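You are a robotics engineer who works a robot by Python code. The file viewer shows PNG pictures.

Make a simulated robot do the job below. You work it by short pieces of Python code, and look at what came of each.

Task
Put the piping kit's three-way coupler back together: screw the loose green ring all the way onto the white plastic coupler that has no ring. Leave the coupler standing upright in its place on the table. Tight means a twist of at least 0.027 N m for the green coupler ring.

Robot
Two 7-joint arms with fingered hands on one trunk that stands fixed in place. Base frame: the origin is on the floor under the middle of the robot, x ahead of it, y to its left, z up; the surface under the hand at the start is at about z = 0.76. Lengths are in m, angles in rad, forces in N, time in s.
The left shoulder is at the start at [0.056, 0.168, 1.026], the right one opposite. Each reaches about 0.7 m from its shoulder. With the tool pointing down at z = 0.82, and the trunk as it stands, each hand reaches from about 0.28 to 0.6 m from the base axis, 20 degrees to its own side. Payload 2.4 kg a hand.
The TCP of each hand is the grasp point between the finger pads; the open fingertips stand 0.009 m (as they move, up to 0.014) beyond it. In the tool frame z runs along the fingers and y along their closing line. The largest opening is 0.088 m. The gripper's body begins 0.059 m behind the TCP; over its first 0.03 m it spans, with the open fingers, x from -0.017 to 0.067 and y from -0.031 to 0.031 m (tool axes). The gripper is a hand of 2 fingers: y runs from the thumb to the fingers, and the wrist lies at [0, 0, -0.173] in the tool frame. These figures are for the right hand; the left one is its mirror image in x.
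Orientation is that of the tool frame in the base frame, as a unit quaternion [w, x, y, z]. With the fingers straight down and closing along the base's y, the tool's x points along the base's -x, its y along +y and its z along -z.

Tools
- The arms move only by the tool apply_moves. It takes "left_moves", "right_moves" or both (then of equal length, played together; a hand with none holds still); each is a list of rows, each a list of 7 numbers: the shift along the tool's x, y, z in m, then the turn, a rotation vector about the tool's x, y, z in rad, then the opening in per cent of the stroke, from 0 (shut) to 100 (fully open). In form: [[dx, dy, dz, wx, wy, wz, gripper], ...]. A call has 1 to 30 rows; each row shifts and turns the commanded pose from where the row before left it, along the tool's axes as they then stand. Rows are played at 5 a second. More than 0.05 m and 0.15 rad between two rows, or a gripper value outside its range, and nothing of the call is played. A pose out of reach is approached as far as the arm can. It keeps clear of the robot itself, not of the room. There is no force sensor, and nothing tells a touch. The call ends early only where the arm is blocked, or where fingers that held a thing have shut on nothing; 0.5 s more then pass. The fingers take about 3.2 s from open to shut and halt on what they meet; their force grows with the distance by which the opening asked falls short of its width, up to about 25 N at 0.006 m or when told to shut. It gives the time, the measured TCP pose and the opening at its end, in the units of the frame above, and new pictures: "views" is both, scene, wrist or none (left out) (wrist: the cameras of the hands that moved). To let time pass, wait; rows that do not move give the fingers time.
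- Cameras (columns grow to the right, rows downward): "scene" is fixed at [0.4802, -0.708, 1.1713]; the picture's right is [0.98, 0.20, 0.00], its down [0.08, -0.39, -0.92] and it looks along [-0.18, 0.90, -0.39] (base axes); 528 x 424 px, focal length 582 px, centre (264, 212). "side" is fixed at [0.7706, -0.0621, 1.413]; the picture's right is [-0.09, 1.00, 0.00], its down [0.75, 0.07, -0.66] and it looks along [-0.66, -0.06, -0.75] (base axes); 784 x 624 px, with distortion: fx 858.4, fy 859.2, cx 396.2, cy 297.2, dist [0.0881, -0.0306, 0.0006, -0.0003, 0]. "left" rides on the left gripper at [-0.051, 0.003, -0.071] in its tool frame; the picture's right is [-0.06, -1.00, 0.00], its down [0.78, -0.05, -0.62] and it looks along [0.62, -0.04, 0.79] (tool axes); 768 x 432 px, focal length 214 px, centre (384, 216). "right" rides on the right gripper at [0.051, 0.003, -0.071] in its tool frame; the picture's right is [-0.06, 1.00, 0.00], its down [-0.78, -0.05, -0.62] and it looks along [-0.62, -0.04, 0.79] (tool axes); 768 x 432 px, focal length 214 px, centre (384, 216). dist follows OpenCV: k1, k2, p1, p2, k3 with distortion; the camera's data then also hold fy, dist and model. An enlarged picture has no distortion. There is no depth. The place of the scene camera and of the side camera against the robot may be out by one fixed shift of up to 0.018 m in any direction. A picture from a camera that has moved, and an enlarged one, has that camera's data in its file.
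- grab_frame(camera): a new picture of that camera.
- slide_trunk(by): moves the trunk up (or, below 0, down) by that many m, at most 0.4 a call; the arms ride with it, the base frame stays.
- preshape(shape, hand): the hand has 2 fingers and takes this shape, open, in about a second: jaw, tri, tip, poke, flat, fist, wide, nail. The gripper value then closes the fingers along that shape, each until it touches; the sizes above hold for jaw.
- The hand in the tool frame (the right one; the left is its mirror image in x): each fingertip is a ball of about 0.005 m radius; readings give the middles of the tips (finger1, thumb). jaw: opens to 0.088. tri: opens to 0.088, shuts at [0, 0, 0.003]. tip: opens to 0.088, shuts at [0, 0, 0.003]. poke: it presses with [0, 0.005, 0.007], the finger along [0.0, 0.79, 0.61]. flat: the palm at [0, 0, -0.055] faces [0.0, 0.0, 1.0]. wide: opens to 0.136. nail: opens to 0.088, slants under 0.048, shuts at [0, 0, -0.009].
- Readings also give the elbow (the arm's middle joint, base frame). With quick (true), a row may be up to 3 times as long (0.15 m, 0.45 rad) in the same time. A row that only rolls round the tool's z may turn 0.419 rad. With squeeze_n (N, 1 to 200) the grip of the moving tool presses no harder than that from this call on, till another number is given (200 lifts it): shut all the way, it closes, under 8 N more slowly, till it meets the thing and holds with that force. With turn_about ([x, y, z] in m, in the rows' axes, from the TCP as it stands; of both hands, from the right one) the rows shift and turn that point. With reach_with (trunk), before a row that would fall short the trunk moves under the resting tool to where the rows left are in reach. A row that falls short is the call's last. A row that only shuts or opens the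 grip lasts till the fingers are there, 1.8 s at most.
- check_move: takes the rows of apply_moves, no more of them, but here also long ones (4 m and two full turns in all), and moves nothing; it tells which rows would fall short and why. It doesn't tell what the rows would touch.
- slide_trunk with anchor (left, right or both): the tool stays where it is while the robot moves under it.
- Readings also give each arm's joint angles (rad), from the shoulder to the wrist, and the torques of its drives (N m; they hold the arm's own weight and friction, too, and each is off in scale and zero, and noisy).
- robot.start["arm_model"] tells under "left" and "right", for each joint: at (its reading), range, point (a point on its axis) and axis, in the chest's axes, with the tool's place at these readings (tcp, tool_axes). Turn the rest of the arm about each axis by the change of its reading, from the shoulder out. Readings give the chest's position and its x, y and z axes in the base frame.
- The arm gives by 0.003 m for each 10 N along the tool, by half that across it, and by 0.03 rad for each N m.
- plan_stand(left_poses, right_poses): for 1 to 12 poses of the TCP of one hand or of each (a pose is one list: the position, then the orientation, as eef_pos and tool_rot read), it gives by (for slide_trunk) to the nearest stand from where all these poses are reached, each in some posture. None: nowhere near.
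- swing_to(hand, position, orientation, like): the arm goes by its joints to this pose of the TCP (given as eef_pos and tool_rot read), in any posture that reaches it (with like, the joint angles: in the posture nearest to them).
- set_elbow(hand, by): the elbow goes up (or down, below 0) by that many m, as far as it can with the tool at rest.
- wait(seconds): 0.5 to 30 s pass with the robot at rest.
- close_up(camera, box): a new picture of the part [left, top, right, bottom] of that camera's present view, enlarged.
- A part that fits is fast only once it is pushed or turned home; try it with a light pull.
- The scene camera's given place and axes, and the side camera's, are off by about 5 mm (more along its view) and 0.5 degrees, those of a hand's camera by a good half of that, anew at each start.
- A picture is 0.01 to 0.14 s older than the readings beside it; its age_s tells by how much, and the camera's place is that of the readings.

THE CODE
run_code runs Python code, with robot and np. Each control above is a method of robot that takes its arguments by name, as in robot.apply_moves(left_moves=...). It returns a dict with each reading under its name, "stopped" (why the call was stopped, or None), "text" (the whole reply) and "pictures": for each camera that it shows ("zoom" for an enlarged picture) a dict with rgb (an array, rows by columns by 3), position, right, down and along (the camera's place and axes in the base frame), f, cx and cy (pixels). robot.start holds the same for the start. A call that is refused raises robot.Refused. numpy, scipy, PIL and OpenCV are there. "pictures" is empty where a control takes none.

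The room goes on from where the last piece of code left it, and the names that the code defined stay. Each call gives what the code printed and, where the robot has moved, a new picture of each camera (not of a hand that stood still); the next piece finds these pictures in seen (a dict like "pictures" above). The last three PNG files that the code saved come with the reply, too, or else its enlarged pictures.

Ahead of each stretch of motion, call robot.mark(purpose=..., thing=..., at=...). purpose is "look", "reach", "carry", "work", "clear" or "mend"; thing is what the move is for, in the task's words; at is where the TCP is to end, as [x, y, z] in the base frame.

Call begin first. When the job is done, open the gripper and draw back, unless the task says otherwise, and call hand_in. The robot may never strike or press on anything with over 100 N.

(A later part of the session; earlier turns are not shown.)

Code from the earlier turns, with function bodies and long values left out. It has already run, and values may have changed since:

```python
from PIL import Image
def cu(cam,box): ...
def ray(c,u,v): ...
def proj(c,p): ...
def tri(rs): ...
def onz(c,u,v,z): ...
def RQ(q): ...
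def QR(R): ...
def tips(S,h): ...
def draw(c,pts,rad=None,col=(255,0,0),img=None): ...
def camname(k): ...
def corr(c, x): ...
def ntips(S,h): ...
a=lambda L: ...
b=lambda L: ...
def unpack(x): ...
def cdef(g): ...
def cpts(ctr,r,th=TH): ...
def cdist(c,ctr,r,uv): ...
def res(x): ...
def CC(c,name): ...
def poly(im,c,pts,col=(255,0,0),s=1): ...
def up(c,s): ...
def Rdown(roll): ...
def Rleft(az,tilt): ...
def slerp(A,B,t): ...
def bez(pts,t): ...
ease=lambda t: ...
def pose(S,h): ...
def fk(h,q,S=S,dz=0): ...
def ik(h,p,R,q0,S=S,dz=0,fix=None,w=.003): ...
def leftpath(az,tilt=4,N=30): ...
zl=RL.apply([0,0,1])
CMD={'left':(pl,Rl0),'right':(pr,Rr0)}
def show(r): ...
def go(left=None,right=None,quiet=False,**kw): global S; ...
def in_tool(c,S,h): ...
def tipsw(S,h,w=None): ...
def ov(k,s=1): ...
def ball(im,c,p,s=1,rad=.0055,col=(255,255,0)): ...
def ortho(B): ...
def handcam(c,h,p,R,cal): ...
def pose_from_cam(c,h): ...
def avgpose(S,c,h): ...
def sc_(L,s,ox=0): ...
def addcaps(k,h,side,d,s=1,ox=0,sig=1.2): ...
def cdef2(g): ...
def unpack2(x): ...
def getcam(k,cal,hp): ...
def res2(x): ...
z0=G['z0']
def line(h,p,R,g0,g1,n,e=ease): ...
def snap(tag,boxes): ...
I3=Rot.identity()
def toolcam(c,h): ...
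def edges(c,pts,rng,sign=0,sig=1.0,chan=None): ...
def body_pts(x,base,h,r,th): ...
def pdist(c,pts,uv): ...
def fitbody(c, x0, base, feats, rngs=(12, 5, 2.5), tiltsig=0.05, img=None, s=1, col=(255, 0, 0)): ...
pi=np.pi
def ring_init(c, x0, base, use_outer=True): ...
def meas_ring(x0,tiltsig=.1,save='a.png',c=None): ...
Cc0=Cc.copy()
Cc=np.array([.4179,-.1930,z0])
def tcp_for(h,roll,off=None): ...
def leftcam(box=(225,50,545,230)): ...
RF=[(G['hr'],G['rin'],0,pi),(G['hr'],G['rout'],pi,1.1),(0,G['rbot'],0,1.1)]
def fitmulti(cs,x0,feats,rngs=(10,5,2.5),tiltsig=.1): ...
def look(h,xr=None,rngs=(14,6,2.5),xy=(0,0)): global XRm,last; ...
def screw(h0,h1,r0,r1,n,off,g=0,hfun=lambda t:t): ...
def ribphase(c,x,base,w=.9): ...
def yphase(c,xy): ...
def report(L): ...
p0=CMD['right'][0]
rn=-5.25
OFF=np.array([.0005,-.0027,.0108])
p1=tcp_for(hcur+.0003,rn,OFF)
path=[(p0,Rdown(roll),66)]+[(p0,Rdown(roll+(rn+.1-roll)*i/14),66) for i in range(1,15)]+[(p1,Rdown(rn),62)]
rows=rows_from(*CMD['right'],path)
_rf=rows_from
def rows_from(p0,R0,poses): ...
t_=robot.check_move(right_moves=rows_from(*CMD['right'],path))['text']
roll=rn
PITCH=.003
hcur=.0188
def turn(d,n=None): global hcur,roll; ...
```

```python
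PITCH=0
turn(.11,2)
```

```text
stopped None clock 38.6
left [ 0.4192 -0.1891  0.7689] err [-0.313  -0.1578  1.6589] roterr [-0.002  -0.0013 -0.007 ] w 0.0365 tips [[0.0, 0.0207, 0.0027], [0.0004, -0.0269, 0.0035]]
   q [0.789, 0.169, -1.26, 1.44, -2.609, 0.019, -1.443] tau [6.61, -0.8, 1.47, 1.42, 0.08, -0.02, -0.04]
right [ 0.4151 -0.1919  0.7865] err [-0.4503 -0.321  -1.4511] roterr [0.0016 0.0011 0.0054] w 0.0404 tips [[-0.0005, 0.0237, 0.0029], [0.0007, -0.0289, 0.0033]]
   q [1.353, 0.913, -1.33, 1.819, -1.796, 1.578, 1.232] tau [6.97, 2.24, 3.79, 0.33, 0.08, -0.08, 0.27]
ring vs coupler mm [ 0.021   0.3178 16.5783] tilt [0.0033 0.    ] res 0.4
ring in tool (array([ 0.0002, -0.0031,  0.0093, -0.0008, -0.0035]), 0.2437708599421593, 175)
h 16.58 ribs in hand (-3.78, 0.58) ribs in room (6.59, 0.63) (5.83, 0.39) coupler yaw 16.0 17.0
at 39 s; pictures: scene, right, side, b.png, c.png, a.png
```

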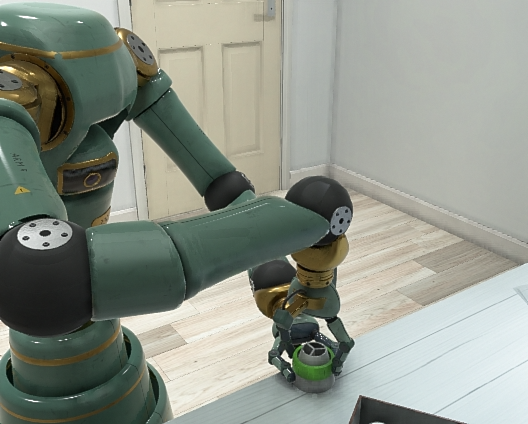

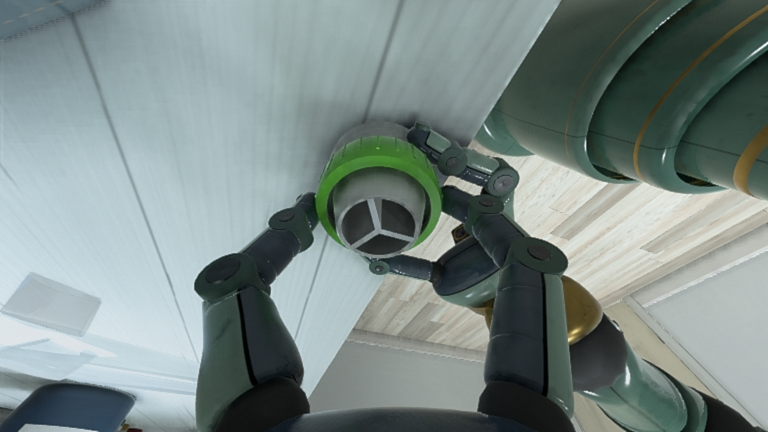

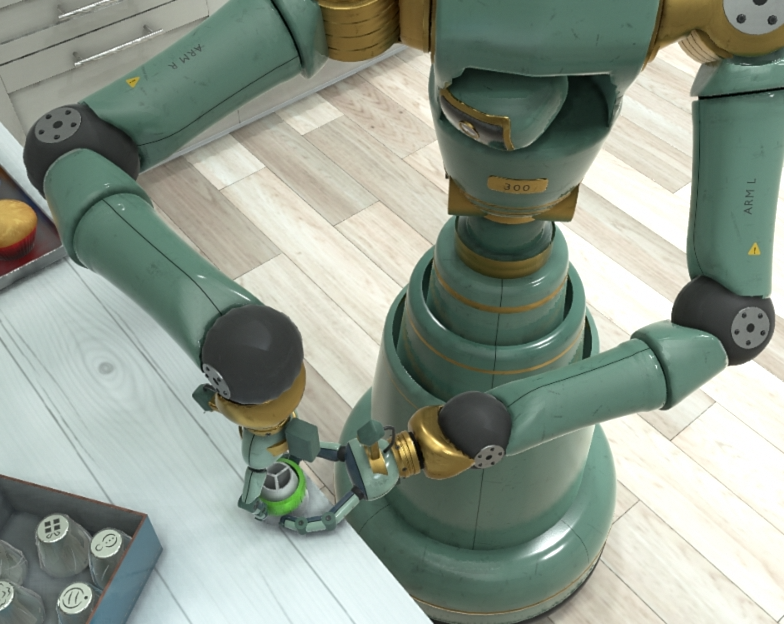

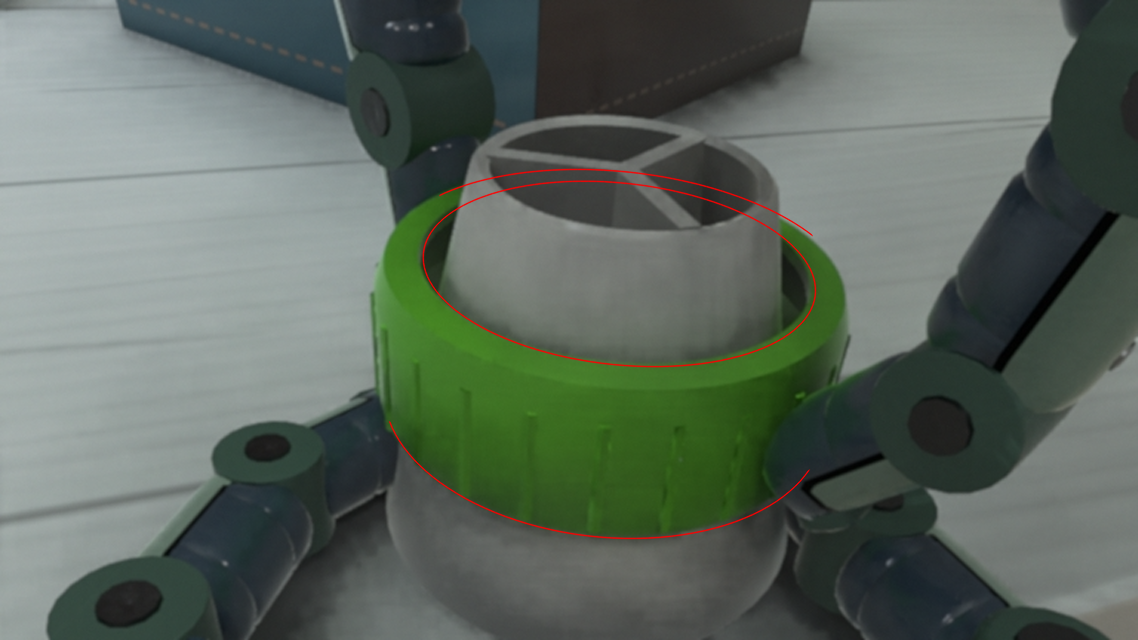

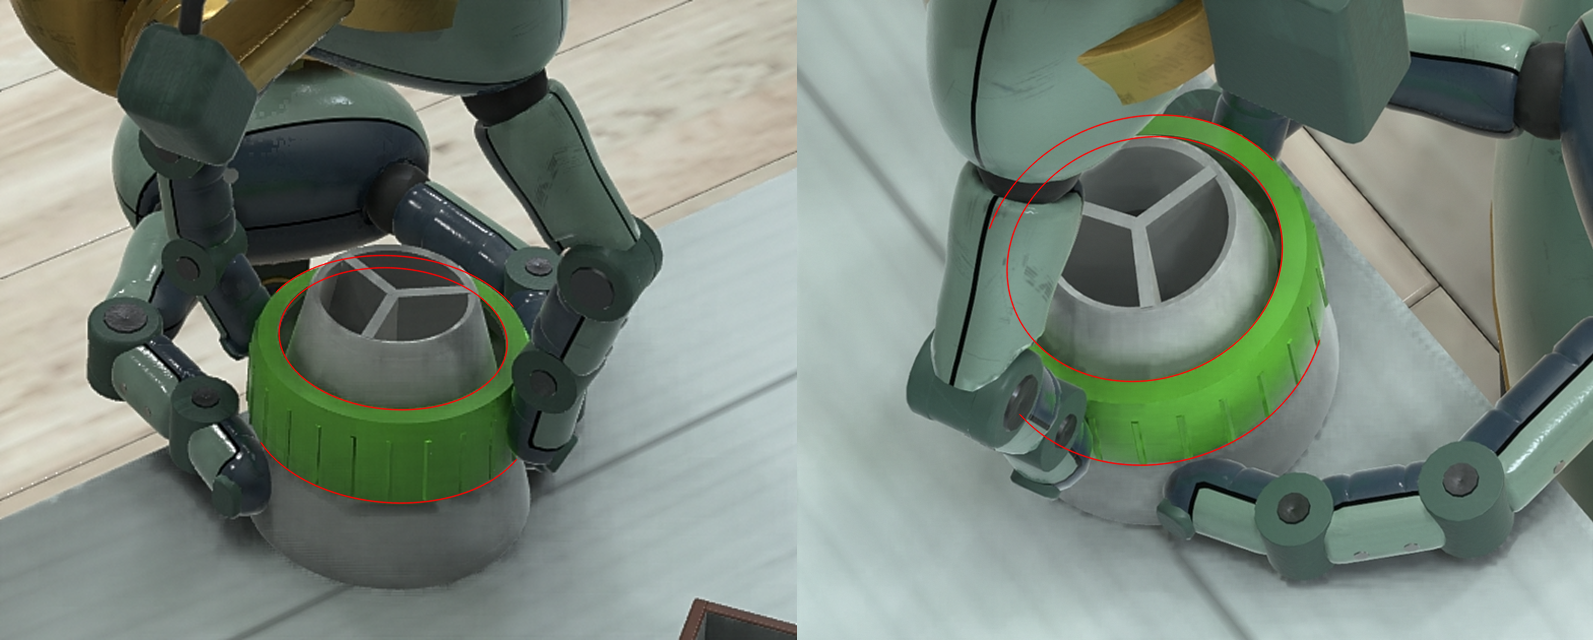

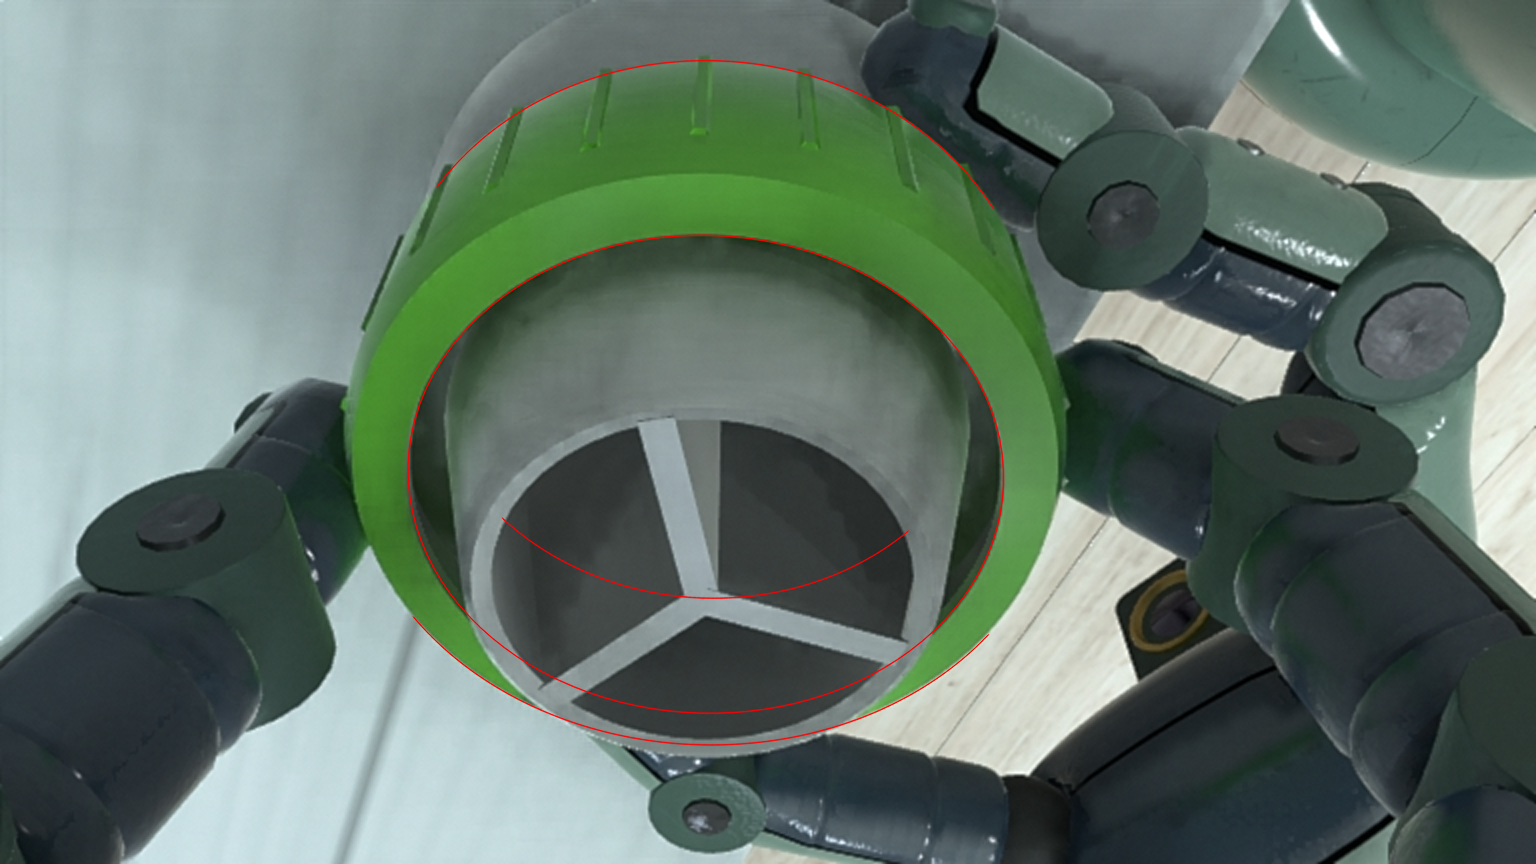

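```python
p0,R0=CMD['right'];p1=p0+[0,0,.10]
robot.mark(purpose='clear',thing='green ring',at=list(map(float,p1)))
r=go(right=[(p0,R0,68)]+line('right',p1,R0,68,100,8))
p0,R0=CMD['left'];p1=p0-zl*.09+[0,0,.025]
path=[(p0,R0,70)]+line('left',p1,R0,70,100,9)
t_=robot.check_move(left_moves=rows_from(*CMD['left'],path))['text'];print(t_)
if t_.startswith('every'):
    robot.mark(purpose='clear',thing='white coupler',at=list(map(float,p1)))
    r=go(left=path)
ce=CC(cu('scene',[272,332,360,402]),'scene');cs=CC(cu('side',[220,440,350,544]),'side')
x,m,ims=fitmulti([ce,cs],np.r_[Cc+[0,0,.0166],0,0],RF,rngs=(12,5,2.5))
print((x[:3]-Cc0)*1000,x[3:],m,ribphase(ce,x,I3),yphase(ce,x[:2]),yphase(cs,x[:2]))
Image.fromarray(np.hstack([up(ce,1.5)[:630],cs['rgb'][:630]])).save('a.png')
```

```text
stopped None clock 41.5
left [ 0.4193 -0.1891  0.7689] err [-0.213  -0.1578  1.6589] roterr [ 0.0008  0.0001 -0.0019] w 0.0364 tips [[0.0, 0.0207, 0.0027], [0.0004, -0.0269, 0.0035]]
   q [0.784, 0.168, -1.253, 1.442, -2.613, 0.024, -1.445] tau [6.26, -0.89, 1.52, 1.71, 0.03, -0.01, -0.05]
right [ 0.4152 -0.1901  0.8862] err [-0.3503  1.479  -1.7511] roterr [0.0005 0.0028 0.001 ] w 0.0871 tips [[-0.0003, 0.0502, 0.0032], [-0.0002, -0.0493, 0.0038]]
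   q [1.543, 0.904, -1.215, 1.84, -1.618, 1.81, 1.269] tau [8.15, 0.33, 3.87, 0.43, 0.0, 0.03, 0.06]
every row is in reach
left fingertips at the last pose, as now bent (base frame): [[0.401, -0.101, 0.799], [0.358, -0.121, 0.799]]
stopped None clock 44.8
left [ 0.3805 -0.1078  0.7993] err [-1.07   -0.2269  0.7808] roterr [ 0.0008  0.0002 -0.0035] w 0.0878 tips [[-0.0002, 0.0499, 0.0037], [0.0002, -0.0495, 0.0027]]
   q [0.627, 0.476, -1.107, 1.897, -2.466, 0.173, -1.604] tau [5.86, 0.81, 2.15, 2.23, 0.05, -0.25, -0.02]
right [ 0.4153 -0.1899  0.8859] err [-0.2503  1.679  -2.0511] roterr [0.0005 0.0028 0.001 ] w 0.0872 tips [[0.0003, 0.049, 0.0033], [-0.0002, -0.0493, 0.0038]]
   q [1.541, 0.904, -1.216, 1.838, -1.618, 1.81, 1.269] tau [8.08, 0.76, 3.81, 0.39, 0.01, 0.02, 0.05]
[-2.8852 -1.58   16.4979] [-0.0025 -0.0008] 0.39085238102861863 (-3.42, 0.65) 21.0 21.0
at 45 s; pictures: scene, right, left, side, a.png
```

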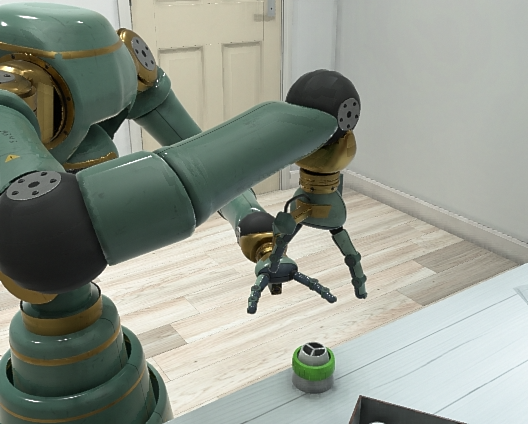

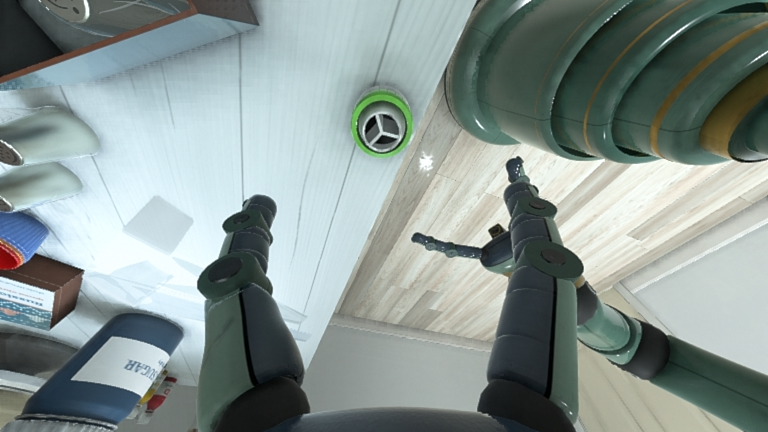

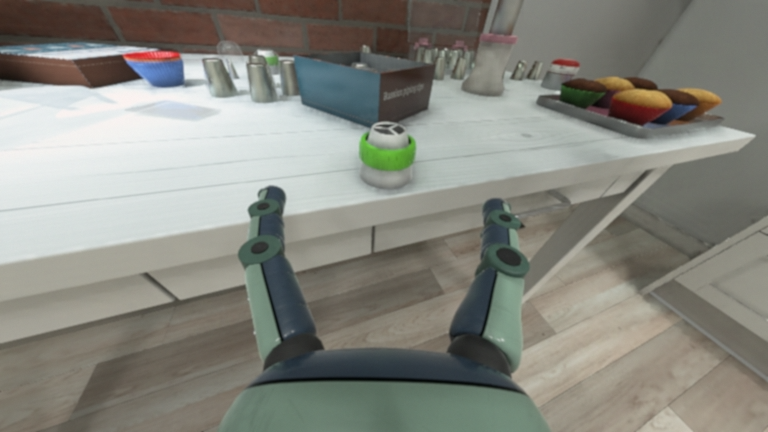

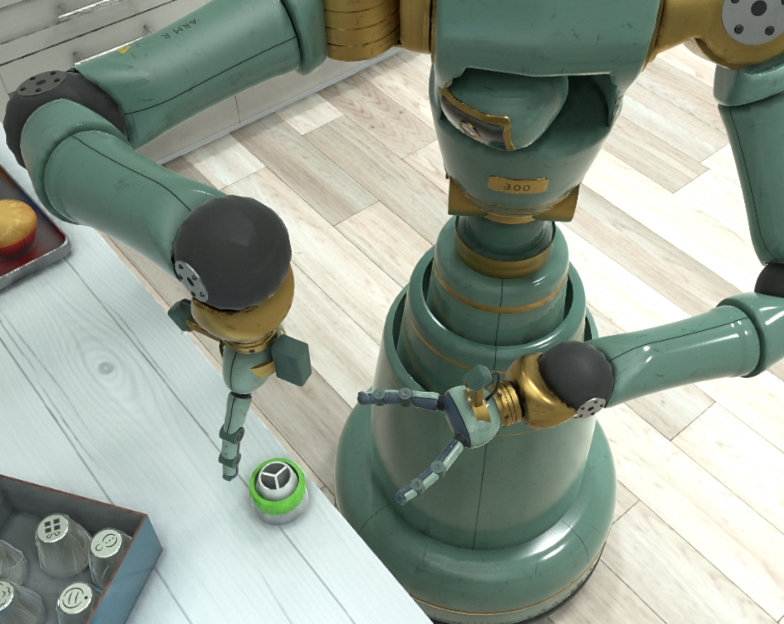

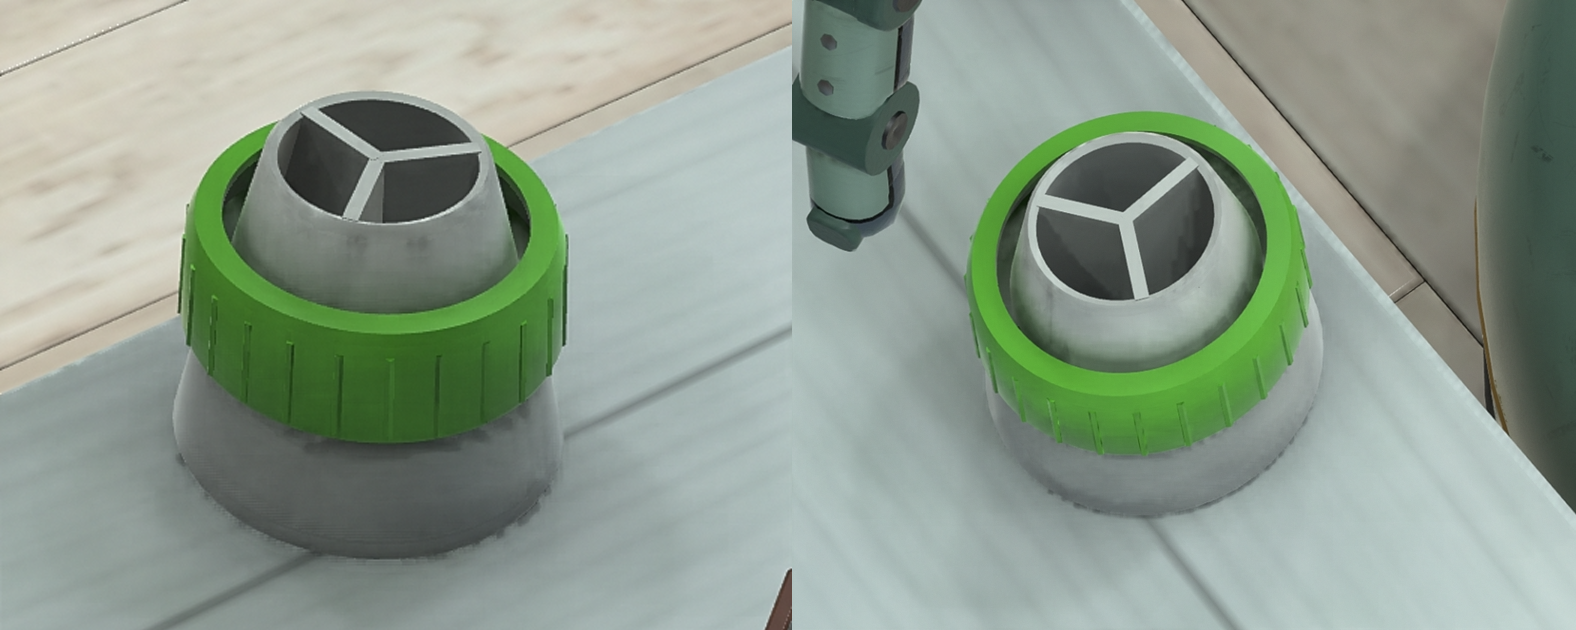

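Request:
hand_in()

```text
Handed in.
```

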